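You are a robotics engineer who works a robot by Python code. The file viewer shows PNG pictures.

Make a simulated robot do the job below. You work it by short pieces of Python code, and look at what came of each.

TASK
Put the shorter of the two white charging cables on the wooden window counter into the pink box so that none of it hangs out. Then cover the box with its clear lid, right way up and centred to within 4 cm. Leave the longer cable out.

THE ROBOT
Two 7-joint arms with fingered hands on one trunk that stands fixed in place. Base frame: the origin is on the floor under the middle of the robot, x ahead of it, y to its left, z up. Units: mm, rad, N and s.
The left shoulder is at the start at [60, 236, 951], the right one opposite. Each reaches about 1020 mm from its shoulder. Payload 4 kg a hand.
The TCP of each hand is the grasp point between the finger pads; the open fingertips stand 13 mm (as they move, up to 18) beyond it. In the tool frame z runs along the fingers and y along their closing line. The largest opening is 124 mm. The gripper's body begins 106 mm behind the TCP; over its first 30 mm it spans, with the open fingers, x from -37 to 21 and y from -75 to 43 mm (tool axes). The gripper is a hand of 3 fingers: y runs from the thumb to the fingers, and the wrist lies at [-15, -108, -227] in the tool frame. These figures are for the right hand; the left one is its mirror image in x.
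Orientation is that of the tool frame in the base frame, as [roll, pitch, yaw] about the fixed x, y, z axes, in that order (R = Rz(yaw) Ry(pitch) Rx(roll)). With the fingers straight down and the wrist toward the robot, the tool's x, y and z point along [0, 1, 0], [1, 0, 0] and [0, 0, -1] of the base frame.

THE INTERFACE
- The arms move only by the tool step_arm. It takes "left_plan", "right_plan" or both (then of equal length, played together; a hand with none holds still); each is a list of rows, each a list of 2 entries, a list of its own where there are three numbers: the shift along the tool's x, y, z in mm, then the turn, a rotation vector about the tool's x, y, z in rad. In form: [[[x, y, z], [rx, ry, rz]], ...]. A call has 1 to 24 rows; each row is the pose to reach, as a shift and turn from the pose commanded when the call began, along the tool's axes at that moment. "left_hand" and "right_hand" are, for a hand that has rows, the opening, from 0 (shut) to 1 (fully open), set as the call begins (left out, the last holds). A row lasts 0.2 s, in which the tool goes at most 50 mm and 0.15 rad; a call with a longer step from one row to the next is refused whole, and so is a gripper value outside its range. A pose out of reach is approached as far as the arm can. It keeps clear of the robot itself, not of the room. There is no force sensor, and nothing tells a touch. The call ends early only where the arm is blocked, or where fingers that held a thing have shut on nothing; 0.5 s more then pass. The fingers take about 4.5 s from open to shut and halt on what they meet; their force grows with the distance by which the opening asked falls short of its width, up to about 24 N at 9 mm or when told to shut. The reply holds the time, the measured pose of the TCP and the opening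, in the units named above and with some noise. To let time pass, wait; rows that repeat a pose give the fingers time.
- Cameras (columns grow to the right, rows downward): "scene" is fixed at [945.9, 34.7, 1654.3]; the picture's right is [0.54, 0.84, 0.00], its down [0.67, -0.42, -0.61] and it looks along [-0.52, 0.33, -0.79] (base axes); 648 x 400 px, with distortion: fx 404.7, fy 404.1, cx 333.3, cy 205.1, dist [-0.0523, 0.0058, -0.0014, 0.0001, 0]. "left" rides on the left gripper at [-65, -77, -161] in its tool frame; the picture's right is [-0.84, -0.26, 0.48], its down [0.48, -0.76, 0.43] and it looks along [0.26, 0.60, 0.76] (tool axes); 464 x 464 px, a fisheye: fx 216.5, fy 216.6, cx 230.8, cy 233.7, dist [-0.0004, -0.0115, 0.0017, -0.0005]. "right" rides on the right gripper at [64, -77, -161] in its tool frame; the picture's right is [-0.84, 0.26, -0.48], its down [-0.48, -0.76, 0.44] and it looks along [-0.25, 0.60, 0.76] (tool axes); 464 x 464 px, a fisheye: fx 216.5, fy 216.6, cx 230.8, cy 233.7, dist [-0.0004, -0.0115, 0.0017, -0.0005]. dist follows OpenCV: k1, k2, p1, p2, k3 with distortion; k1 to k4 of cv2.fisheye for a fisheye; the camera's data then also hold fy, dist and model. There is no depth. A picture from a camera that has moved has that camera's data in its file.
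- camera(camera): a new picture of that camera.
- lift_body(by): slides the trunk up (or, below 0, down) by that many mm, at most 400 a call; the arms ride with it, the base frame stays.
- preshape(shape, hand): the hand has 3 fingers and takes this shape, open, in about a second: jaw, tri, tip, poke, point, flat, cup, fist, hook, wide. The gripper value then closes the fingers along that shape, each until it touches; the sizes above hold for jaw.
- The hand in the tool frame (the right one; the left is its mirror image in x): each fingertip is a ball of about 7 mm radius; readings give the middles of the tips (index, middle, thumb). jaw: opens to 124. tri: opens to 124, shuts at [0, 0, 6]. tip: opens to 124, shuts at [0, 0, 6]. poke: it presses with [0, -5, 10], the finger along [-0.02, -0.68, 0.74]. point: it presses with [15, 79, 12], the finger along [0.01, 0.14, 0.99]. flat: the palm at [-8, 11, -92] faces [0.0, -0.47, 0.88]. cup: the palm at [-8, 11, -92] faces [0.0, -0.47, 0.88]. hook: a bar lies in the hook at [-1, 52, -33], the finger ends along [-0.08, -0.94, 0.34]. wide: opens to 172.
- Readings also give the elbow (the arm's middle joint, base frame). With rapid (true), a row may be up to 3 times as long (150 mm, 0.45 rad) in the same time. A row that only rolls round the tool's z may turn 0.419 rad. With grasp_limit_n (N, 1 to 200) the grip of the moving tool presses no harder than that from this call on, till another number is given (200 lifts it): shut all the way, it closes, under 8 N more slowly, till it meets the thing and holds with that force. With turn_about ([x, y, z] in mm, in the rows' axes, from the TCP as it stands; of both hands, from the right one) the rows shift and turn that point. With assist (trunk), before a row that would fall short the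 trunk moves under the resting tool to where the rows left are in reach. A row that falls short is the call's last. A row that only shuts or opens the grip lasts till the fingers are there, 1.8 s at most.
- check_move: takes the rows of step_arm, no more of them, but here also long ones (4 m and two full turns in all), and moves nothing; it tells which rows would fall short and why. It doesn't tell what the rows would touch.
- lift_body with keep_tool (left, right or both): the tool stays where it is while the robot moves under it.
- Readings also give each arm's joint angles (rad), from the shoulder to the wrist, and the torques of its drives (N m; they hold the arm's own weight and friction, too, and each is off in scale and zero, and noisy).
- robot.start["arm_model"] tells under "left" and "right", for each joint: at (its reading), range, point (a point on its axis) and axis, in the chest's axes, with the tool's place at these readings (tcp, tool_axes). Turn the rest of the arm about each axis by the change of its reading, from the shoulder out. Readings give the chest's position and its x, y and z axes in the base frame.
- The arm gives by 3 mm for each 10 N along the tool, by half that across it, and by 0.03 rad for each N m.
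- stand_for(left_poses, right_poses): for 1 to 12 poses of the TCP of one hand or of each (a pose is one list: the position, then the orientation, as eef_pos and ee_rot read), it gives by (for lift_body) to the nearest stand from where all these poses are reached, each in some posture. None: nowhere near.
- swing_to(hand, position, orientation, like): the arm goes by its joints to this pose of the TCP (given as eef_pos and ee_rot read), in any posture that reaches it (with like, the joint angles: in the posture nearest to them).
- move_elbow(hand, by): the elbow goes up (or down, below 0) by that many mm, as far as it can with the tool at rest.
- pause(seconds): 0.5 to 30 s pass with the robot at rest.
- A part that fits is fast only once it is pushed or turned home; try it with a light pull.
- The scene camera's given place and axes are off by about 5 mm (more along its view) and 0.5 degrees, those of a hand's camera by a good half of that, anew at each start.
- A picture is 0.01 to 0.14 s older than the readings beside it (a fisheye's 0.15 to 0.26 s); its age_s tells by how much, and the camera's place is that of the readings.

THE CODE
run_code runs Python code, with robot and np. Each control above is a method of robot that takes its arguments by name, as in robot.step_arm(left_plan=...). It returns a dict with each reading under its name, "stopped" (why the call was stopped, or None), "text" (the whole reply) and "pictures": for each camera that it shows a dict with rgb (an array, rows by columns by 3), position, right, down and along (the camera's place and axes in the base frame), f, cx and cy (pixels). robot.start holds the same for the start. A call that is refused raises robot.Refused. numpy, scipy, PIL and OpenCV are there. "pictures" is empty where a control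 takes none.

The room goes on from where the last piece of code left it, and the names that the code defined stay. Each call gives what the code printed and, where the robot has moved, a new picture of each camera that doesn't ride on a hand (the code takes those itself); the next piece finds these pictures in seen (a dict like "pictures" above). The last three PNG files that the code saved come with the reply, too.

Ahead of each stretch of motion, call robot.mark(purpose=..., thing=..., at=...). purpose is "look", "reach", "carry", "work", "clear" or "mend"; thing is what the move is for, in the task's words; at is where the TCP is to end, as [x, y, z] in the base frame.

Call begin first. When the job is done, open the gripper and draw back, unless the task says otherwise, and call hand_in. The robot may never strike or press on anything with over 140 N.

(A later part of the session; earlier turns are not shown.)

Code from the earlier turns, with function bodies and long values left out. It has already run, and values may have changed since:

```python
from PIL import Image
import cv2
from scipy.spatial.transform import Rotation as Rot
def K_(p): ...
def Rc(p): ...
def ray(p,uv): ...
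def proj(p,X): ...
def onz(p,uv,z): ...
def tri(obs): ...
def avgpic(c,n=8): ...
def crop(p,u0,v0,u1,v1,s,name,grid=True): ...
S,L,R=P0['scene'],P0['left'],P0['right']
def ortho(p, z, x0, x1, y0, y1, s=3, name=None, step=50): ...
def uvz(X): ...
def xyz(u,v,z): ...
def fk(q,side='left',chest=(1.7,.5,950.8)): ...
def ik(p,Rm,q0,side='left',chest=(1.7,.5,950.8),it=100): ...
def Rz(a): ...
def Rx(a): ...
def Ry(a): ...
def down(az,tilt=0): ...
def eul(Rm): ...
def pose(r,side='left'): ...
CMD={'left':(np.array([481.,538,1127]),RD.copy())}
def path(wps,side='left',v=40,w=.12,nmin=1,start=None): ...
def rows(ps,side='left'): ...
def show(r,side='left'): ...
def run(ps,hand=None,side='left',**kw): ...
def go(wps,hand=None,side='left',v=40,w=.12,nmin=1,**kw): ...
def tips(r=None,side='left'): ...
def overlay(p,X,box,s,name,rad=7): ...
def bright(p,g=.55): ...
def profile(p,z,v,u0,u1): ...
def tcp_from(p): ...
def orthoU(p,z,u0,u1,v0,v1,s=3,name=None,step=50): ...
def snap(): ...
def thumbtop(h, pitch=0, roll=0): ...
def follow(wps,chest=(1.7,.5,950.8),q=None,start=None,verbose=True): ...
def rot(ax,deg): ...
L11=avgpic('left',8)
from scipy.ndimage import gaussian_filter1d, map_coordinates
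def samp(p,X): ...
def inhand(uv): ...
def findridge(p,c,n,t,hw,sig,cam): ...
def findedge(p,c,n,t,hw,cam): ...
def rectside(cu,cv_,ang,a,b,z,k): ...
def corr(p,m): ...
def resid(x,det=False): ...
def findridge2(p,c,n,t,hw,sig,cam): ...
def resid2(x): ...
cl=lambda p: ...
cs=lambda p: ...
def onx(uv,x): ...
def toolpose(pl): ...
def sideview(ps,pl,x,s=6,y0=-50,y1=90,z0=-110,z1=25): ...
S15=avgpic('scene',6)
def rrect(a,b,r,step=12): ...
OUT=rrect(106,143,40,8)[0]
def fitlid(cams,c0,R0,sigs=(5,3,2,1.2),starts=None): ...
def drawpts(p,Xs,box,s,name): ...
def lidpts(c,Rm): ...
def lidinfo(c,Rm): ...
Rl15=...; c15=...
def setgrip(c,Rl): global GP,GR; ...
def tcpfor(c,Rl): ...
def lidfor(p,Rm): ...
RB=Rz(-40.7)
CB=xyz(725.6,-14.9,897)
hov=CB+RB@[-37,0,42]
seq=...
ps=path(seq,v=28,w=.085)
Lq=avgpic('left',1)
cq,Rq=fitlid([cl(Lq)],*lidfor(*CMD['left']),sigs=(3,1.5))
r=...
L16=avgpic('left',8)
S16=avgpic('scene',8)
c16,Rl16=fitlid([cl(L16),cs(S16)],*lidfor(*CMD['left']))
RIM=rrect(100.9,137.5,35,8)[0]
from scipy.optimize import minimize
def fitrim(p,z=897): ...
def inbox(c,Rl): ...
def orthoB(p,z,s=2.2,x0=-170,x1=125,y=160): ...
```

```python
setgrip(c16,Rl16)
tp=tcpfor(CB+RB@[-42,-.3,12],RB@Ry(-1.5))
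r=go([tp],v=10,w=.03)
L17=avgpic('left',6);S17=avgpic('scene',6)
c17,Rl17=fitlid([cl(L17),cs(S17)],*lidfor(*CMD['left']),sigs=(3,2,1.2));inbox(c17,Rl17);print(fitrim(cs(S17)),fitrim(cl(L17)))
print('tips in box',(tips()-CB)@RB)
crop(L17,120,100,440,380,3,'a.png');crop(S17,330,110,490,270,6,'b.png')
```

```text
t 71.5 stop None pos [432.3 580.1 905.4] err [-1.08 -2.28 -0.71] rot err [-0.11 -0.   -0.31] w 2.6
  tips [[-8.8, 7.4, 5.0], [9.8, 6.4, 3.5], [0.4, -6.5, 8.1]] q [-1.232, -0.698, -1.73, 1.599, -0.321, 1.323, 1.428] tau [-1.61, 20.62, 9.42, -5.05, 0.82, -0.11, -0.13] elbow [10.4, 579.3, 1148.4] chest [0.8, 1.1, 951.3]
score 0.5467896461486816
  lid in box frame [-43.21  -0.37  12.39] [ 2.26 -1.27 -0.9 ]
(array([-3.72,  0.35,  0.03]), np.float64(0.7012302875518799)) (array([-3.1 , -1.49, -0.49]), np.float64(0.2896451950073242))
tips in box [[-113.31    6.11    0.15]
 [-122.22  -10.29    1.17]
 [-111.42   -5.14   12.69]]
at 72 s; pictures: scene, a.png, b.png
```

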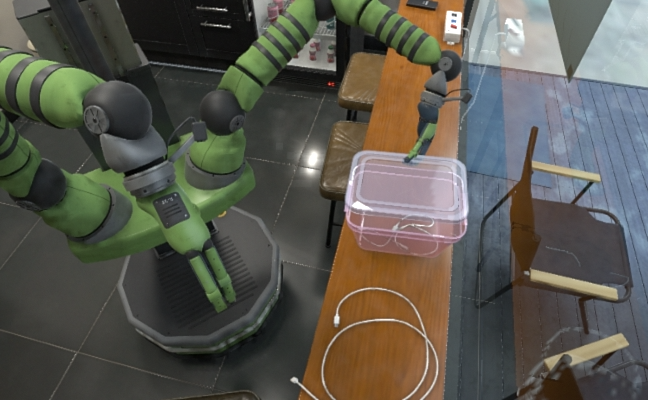

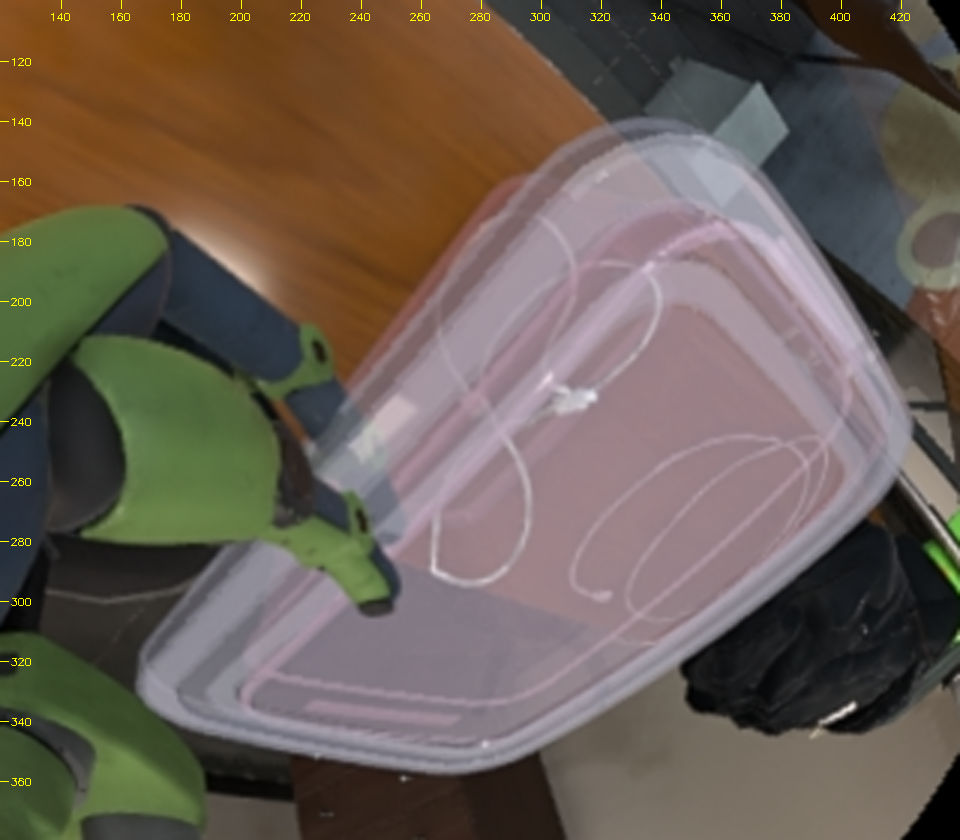

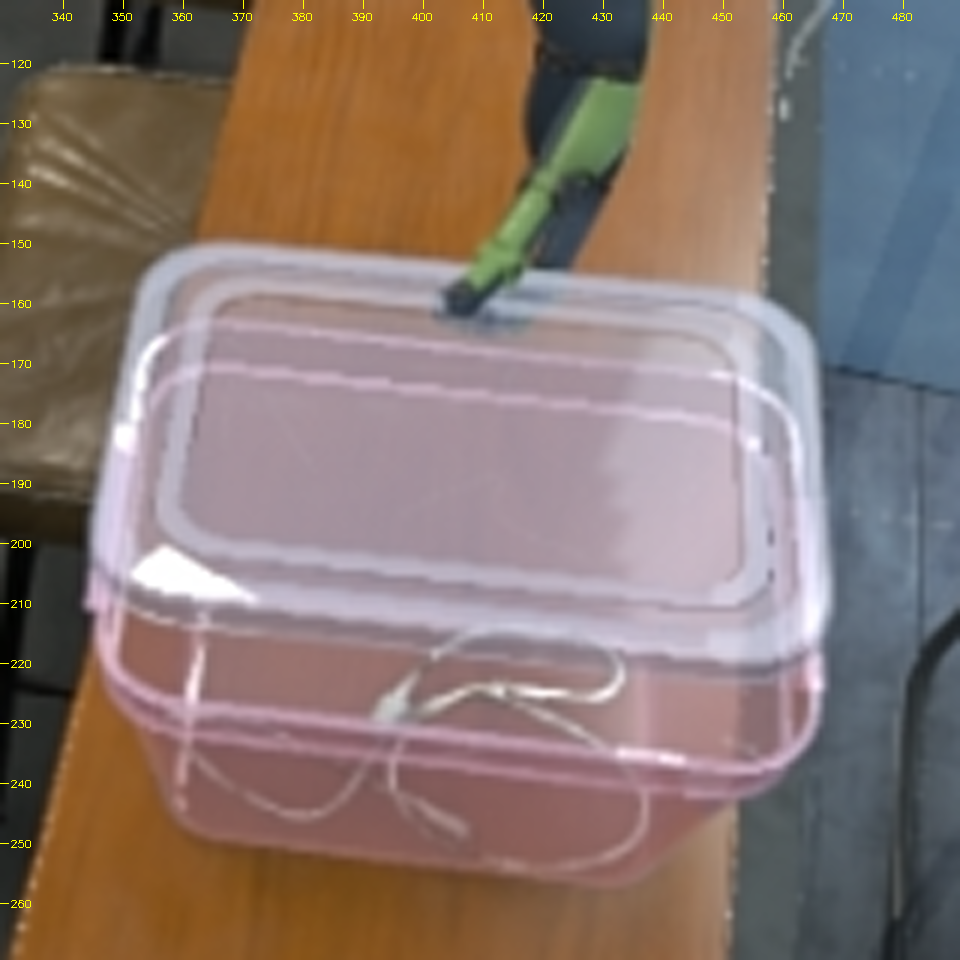

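```python
robot.mark(purpose='clear',thing='clear lid',at=(CMD['left'][0]+RB@[-42,0,20]).tolist())
r=run([CMD['left']],hand=.38)
L18=avgpic('left',6);S18=avgpic('scene',6)
c18,Rl18=fitlid([cl(L18),cs(S18)],c17,Rl17,sigs=(3,2,1.2),starts=[[0,0,0,0,0,0],[0,0,-3,-5,-3,0],[0,0,-3,0,0,0]]);inbox(c18,Rl18);print(fitrim(cs(S18)),fitrim(cl(L18)))
print('tips in box',(tips()-CB)@RB,'in lid',(tips()-c18)@Rl18)
drawpts(cl(L18),lidpts(c18,Rl18),(120,100,440,380),3,'a.png');drawpts(cs(S18),lidpts(c18,Rl18),(330,110,490,270),6,'b.png')
```

```text
t 73.0 stop None pos [432.2 580.2 905.7] err [-1.18 -2.18 -0.41] rot err [ 0.01 -0.06 -0.32] w 46.6
  tips [[-8.3, 29.3, 3.6], [8.7, 30.9, 4.7], [0.2, -30.8, 7.8]] q [-1.23, -0.698, -1.73, 1.599, -0.321, 1.323, 1.428] tau [-1.94, 20.04, 8.93, -5.18, 0.63, -0.03, -0.07] elbow [10.4, 579.3, 1148.4] chest [0.8, 1.0, 951.3]
score 0.7414268255233765
  lid in box frame [-42.34   0.3    3.94] [ 0.42  0.16 -0.72]
(array([-3.84, -0.51,  0.17]), np.float64(0.6564218997955322)) (array([-0.54,  0.31, -0.54]), np.float64(0.4903654158115387))
tips in box [[-119.6     8.8   -20.44]
 [-126.09   -6.9   -22.55]
 [-106.51   -7.67   36.65]] in lid [[-77.29   7.33 -24.66]
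 [-83.58  -8.45 -26.67]
 [-64.16  -8.54  32.59]]
at 73 s; pictures: scene, a.png, b.png
```

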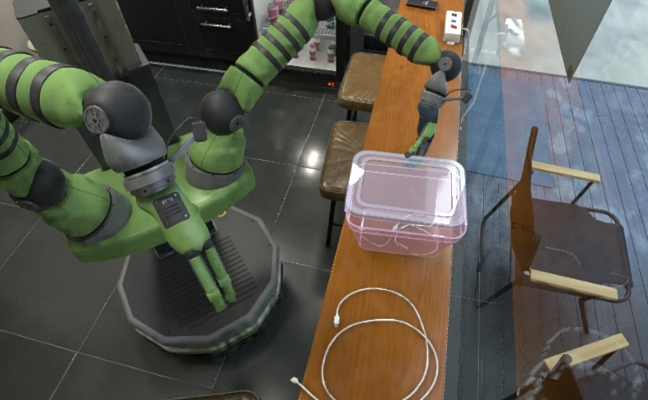

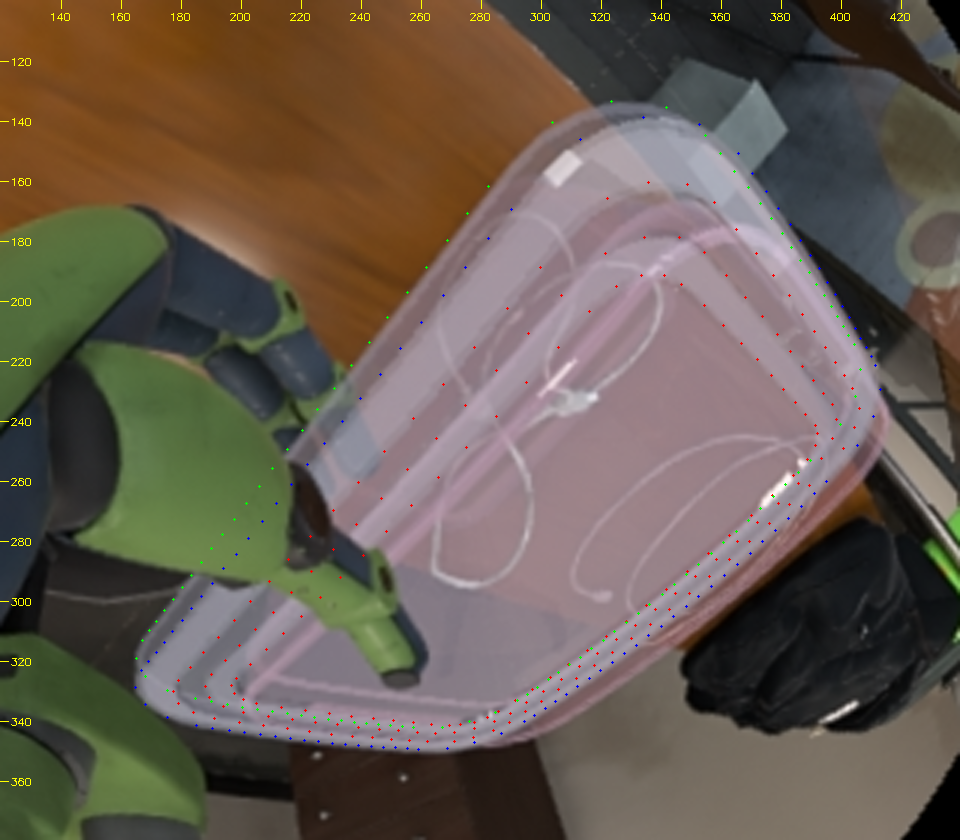

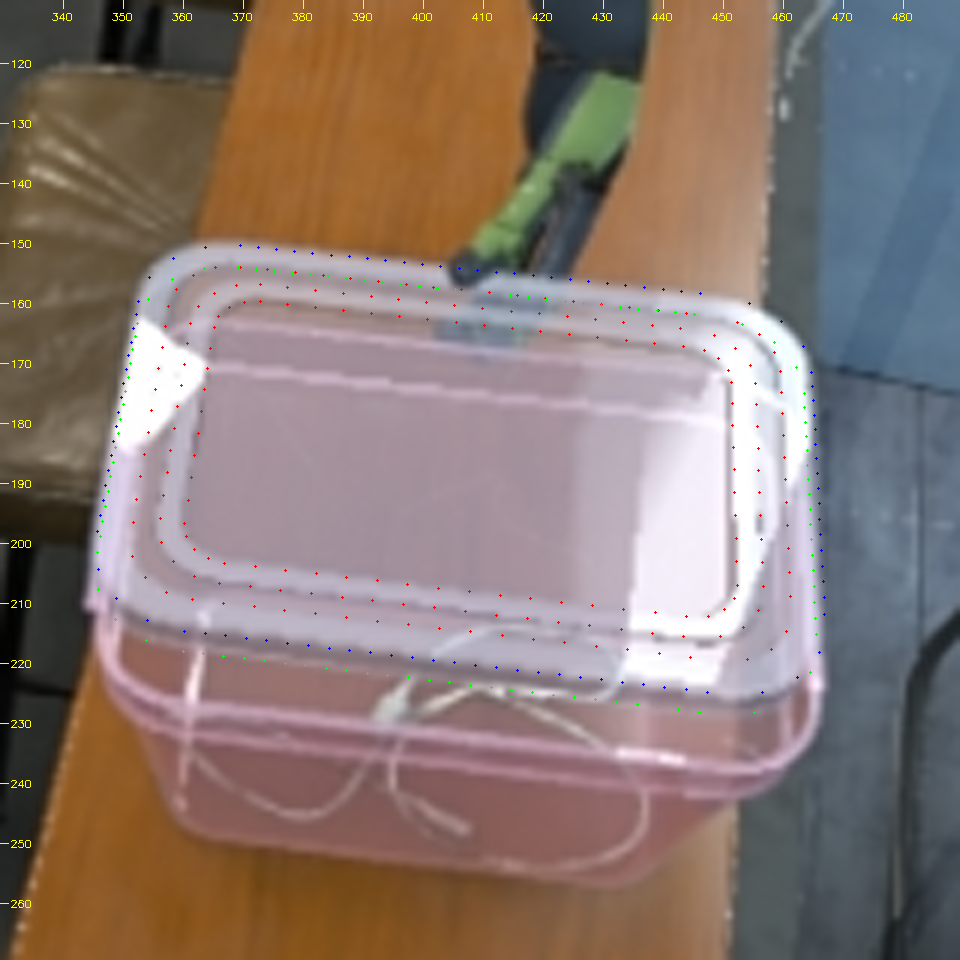

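```python
R18=avgpic('right',8);L18=avgpic('left',10);S18=avgpic('scene',10)
def enh(p,box,s,name):
    u0,v0,u1,v1=box;q=dict(p);im=p['rgb'].astype(np.float32);b=cv2.GaussianBlur(im,(0,0),6)
    q['rgb']=np.clip(b+2.5*(im-b),0,255).astype(np.uint8);crop(q,*box,s,name)
enh(L18,(320,150,440,320),6,'a.png');enh(S18,(335,185,480,250),9,'b.png');enh(R18,(0,130,70,290),6,'c.png')
inbox(*fitlid([cl(L18)],c18,Rl18,sigs=(2,1.2)));inbox(*fitlid([cs(S18)],c18,Rl18,sigs=(3,2)))
```

```text
score 0.5262934565544128
  lid in box frame [-40.31  -0.21   2.32] [-0.   -0.33 -0.91]
score 0.2591323256492615
  lid in box frame [-40.2   -0.42   7.22] [ 0.11  0.22 -0.9 ]
at 73 s; pictures: a.png, b.png, c.png
```

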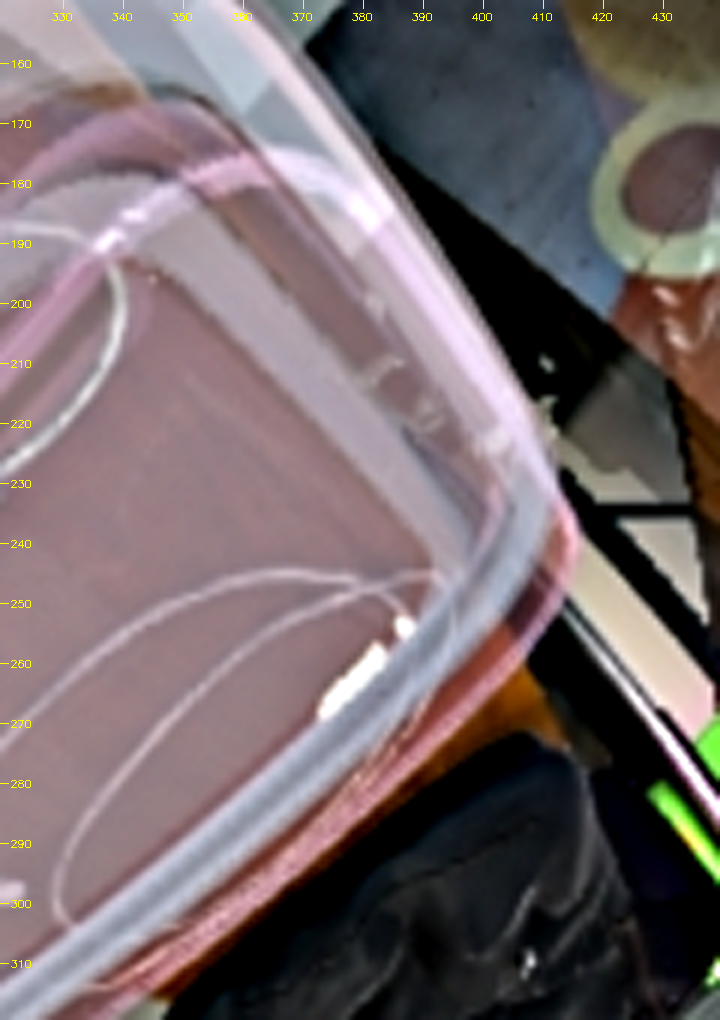

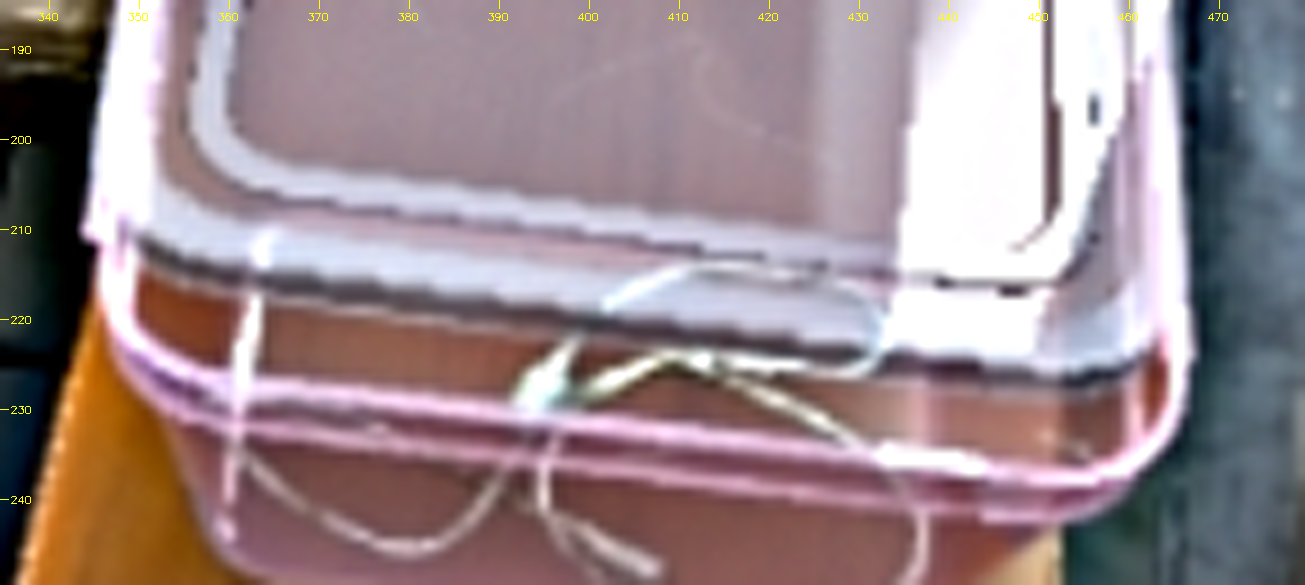

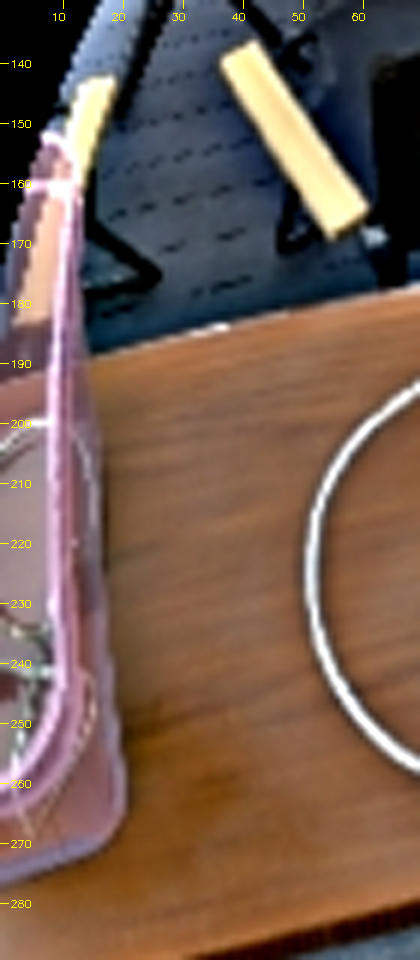

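```python
p0,R0=CMD['left'];tm=tips()[:2].mean(0);to=R0.T@(tm-p0)
def attip(x,y,z,yaw): Rm=Rz(yaw)@R0;return (CB+RB@[x,y,z]-Rm@to,Rm)
seq=[attip(-157,0,-23,14),attip(-164,0,-12,19),attip(-162,0,-2.5,21)]
print(robot.check_move(left_plan=rows(seq+[attip(-116,0,-2.5,21)]))['text'])
r=go(seq,v=18,w=.09)
print('tips in box',(tips()-CB)@RB)
robot.mark(purpose='work',thing='clear lid',at=attip(-123,0,-2.5,21)[0].tolist())
r=go([attip(-123,0,-2.5,21)],v=7)
print('tips in box',(tips()-CB)@RB)
L19=avgpic('left',6);S19=avgpic('scene',6)
c19,Rl19=fitlid([cl(L19),cs(S19)],c18+RB@[31,0,0],Rl18,sigs=(3,2,1.2));inbox(c19,Rl19);print(fitrim(cs(S19)),fitrim(cl(L19)))
drawpts(cl(L19),lidpts(c19,Rl19),(120,100,440,380),3,'a.png');crop(S19,330,110,490,270,6,'b.png')
```

```text
every row is in reach
left fingertips at the last pose, as now bent (base frame): [[441.0, 585.0, 896.0], [430.0, 573.0, 894.0], [448.0, 566.0, 954.0]]
t 74.7 stop None pos [401.2 607.2 926.7] err [-2.08 -0.88  1.59] rot err [-0.16  0.08 -0.28] w 47.5
  tips [[-8.3, 29.3, 3.6], [8.7, 30.9, 4.7], [-0.1, -32.6, 7.4]] q [-0.89, -0.583, -1.587, 1.78, -0.173, 1.089, 1.552] tau [-0.8, 15.66, 8.1, -6.39, 0.63, -0.03, -0.07] elbow [-49.3, 530.8, 1198.6] chest [0.6, 0.9, 951.3]
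tips in box [[-164.21    8.55    0.57]
 [-164.7    -8.42   -1.54]
 [-145.87   -1.92   59.45]]
t 76.6 stop None pos [431.8 581.5 925.3] err [-1.05 -1.15  0.19] rot err [-0.16  0.14 -0.27] w 46.9
  tips [[-7.8, 30.9, 5.3], [8.7, 30.9, 4.7], [-0.4, -30.3, 7.1]] q [-0.944, -0.552, -1.595, 1.822, -0.157, 1.026, 1.597] tau [-1.39, 15.55, 7.94, -5.69, 0.63, -0.22, -0.05] elbow [-30.3, 531.5, 1205.3] chest [0.7, 0.9, 951.3]
tips in box [[-123.03    8.47   -2.81]
 [-124.75   -7.95   -2.94]
 [-106.75   -1.07   55.9 ]]
score 0.6232830286026001
  lid in box frame [-11.74  -1.25   4.63] [ 0.58  0.42 -0.89]
(array([ 1.69,  1.93, -1.12]), np.float64(0.5989708304405212)) (array([-1.75,  1.28, -1.4 ]), np.float64(0.30072221159935))
at 77 s; pictures: scene, a.png, b.png
```

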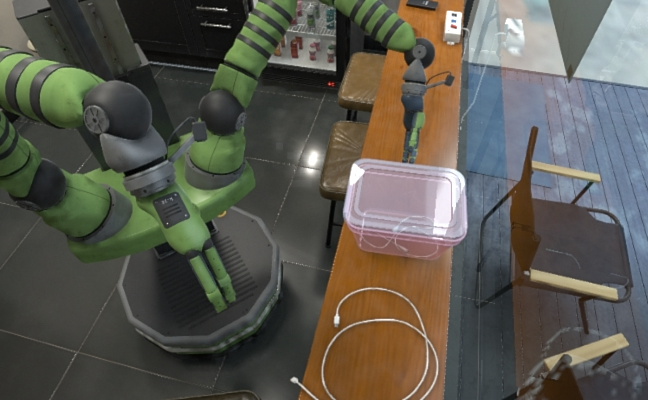

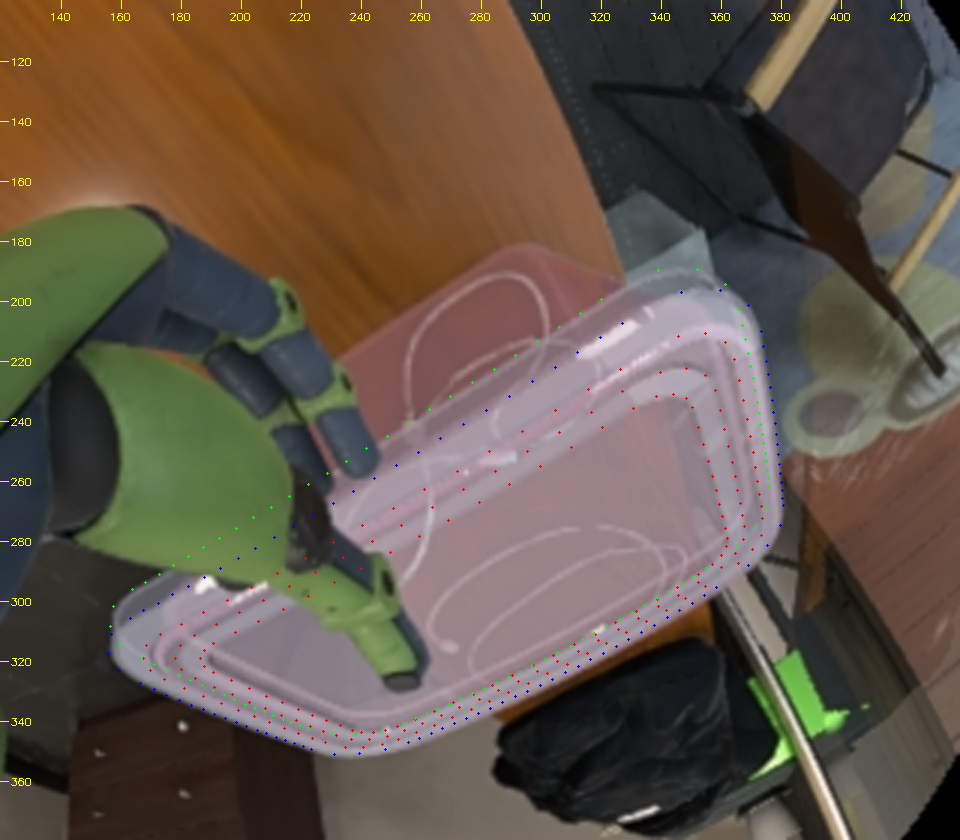

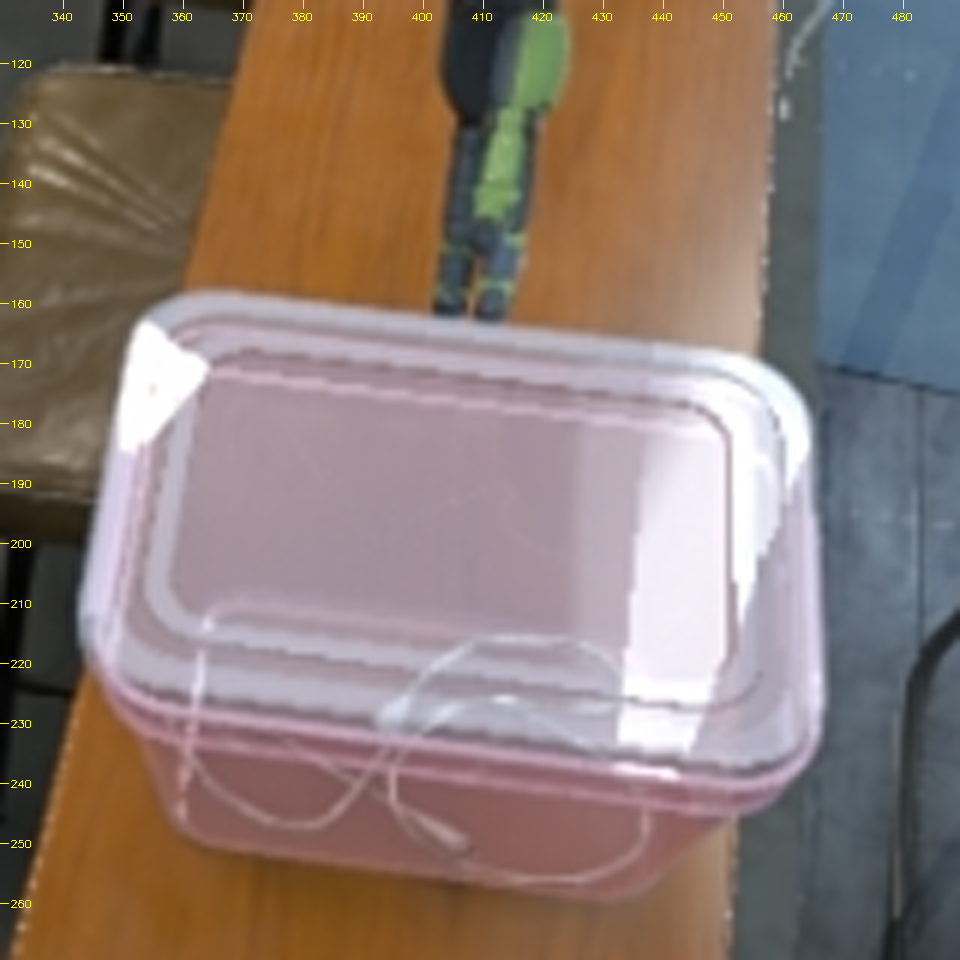

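```python
p0,R0=CMD['left'];e=p0+RB@[-150,-40,90]
robot.mark(purpose='clear',thing='clear lid',at=e.tolist())
r=go([(p0+RB@[-45,-3,8],R0),(e,Rz(8)@R0)],hand=1.0,v=28)
L20=avgpic('left',8);S20=avgpic('scene',8);R20=avgpic('right',8)
c20,Rl20=fitlid([cl(L20),cs(S20)],c19,Rl19,sigs=(3,2,1.2));inbox(c20,Rl20);print(fitrim(cs(S20),899),fitrim(cl(L20),899))
crop(L20,160,200,400,420,4,'a.png')
Image.fromarray(np.hstack([cv2.resize(p['rgb'][140:400,280:480],None,fx=3.5,fy=3.5,interpolation=cv2.INTER_CUBIC) for p in(S,S20)])).save('b.png')
Image.fromarray(np.hstack([cv2.resize(p['rgb'][130:300,0:190],None,fx=3.5,fy=3.5,interpolation=cv2.INTER_CUBIC) for p in(R,R20)])).save('c.png')
```

```text
t 79.4 stop None pos [ 291.8  648.1 1015.6] err [-1.25 -2.04  0.49] rot err [-0.17 -0.22 -0.12] w 118.9
  tips [[-7.8, 69.5, 4.3], [8.7, 69.0, 4.8], [1.0, -68.7, 1.9]] q [-0.421, -0.578, -1.265, 1.716, -0.098, 1.3, 1.531] tau [0.65, 10.77, 7.3, -6.93, 0.64, -0.1, -0.08] elbow [-112.2, 462.4, 1231.9] chest [0.9, 1.5, 951.4]
score 0.589863121509552
  lid in box frame [-11.48  -1.44   5.32] [ 0.13  0.59 -1.19]
(array([ 3.27,  1.65, -1.1 ]), np.float64(0.5648348927497864)) (array([-11.15,   0.78,  -1.27]), np.float64(0.3544115424156189))
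at 79 s; pictures: scene, a.png, b.png, c.png
```

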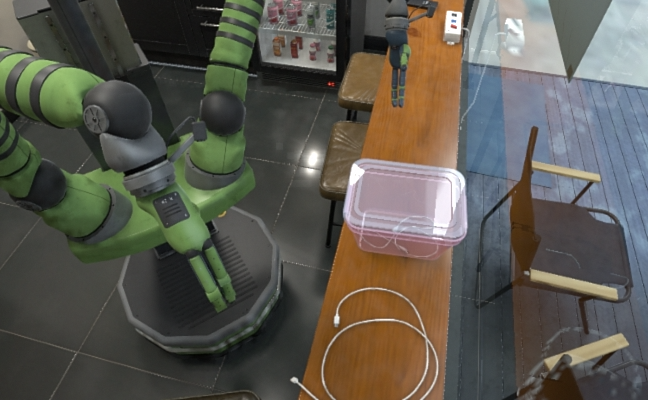

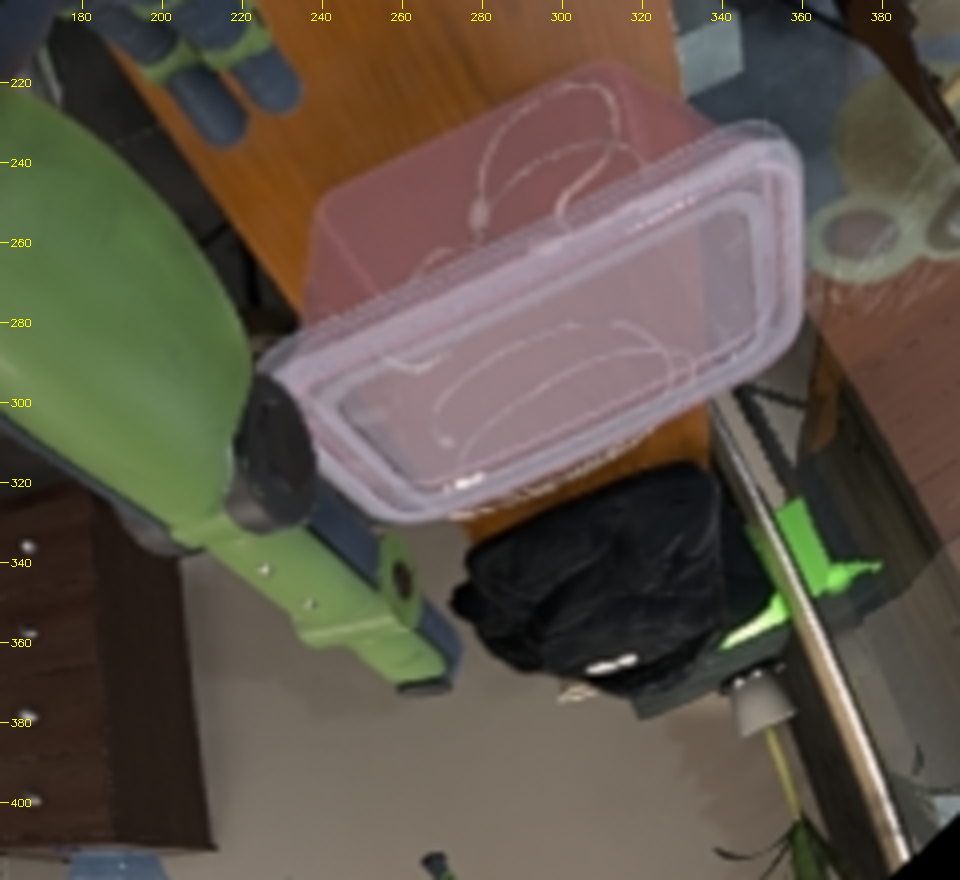

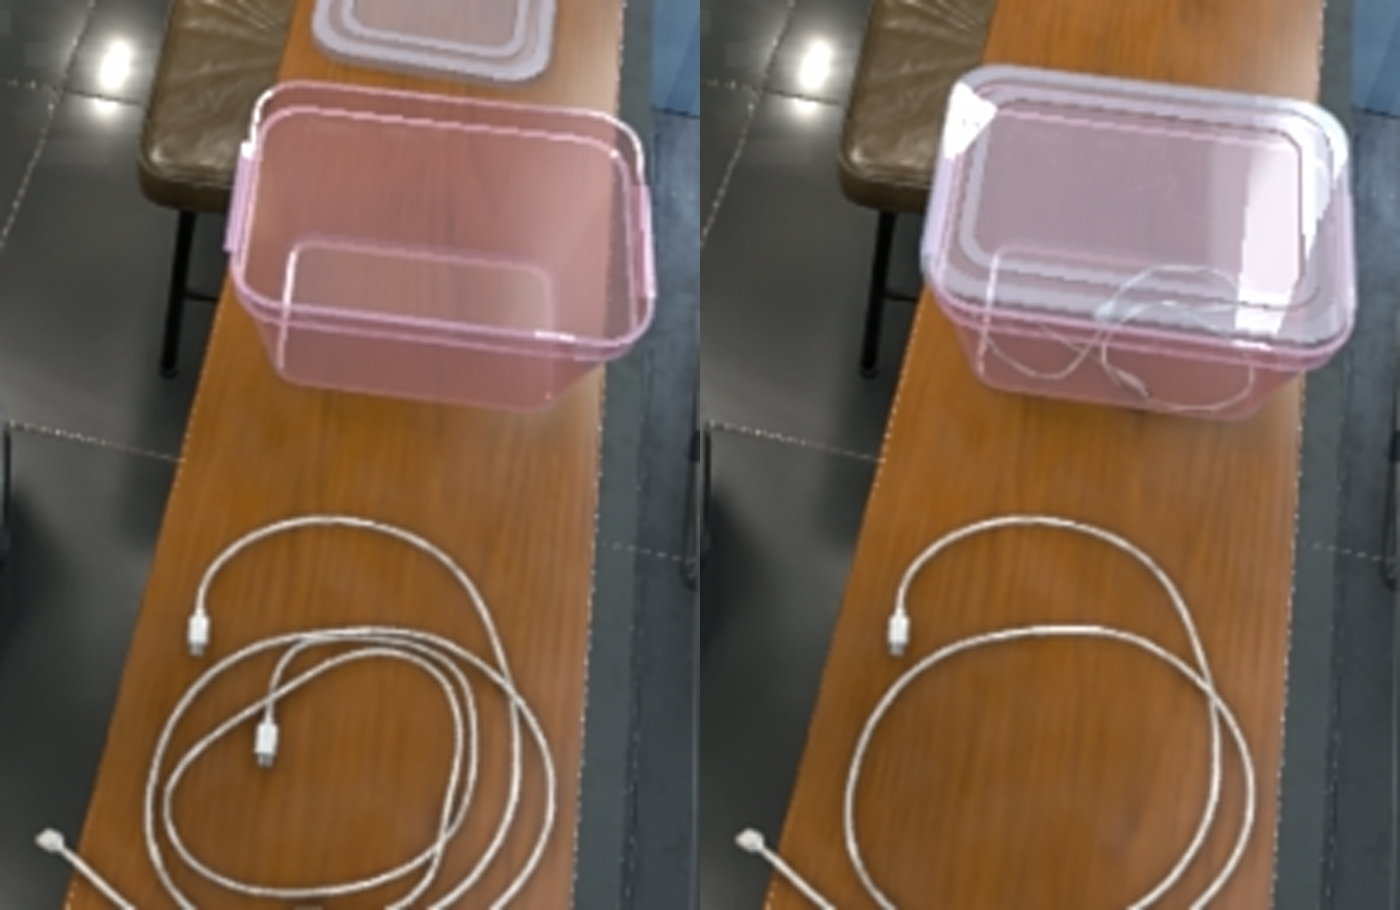

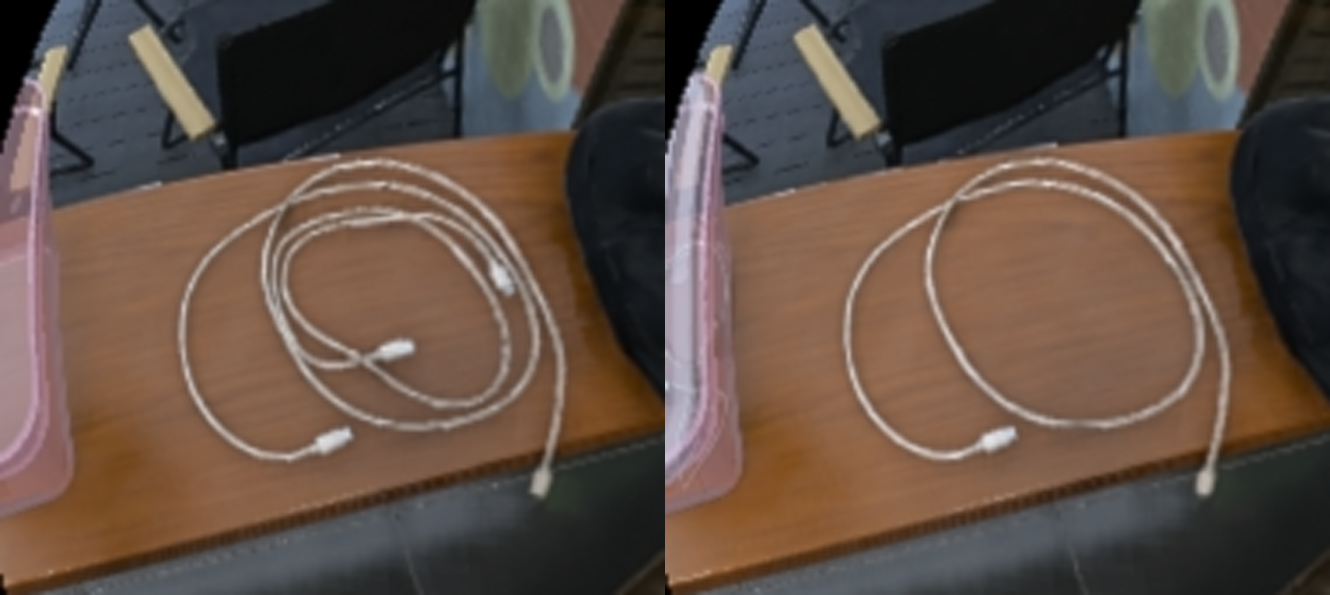

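Request:
hand_in()

```text
Handed in.
```

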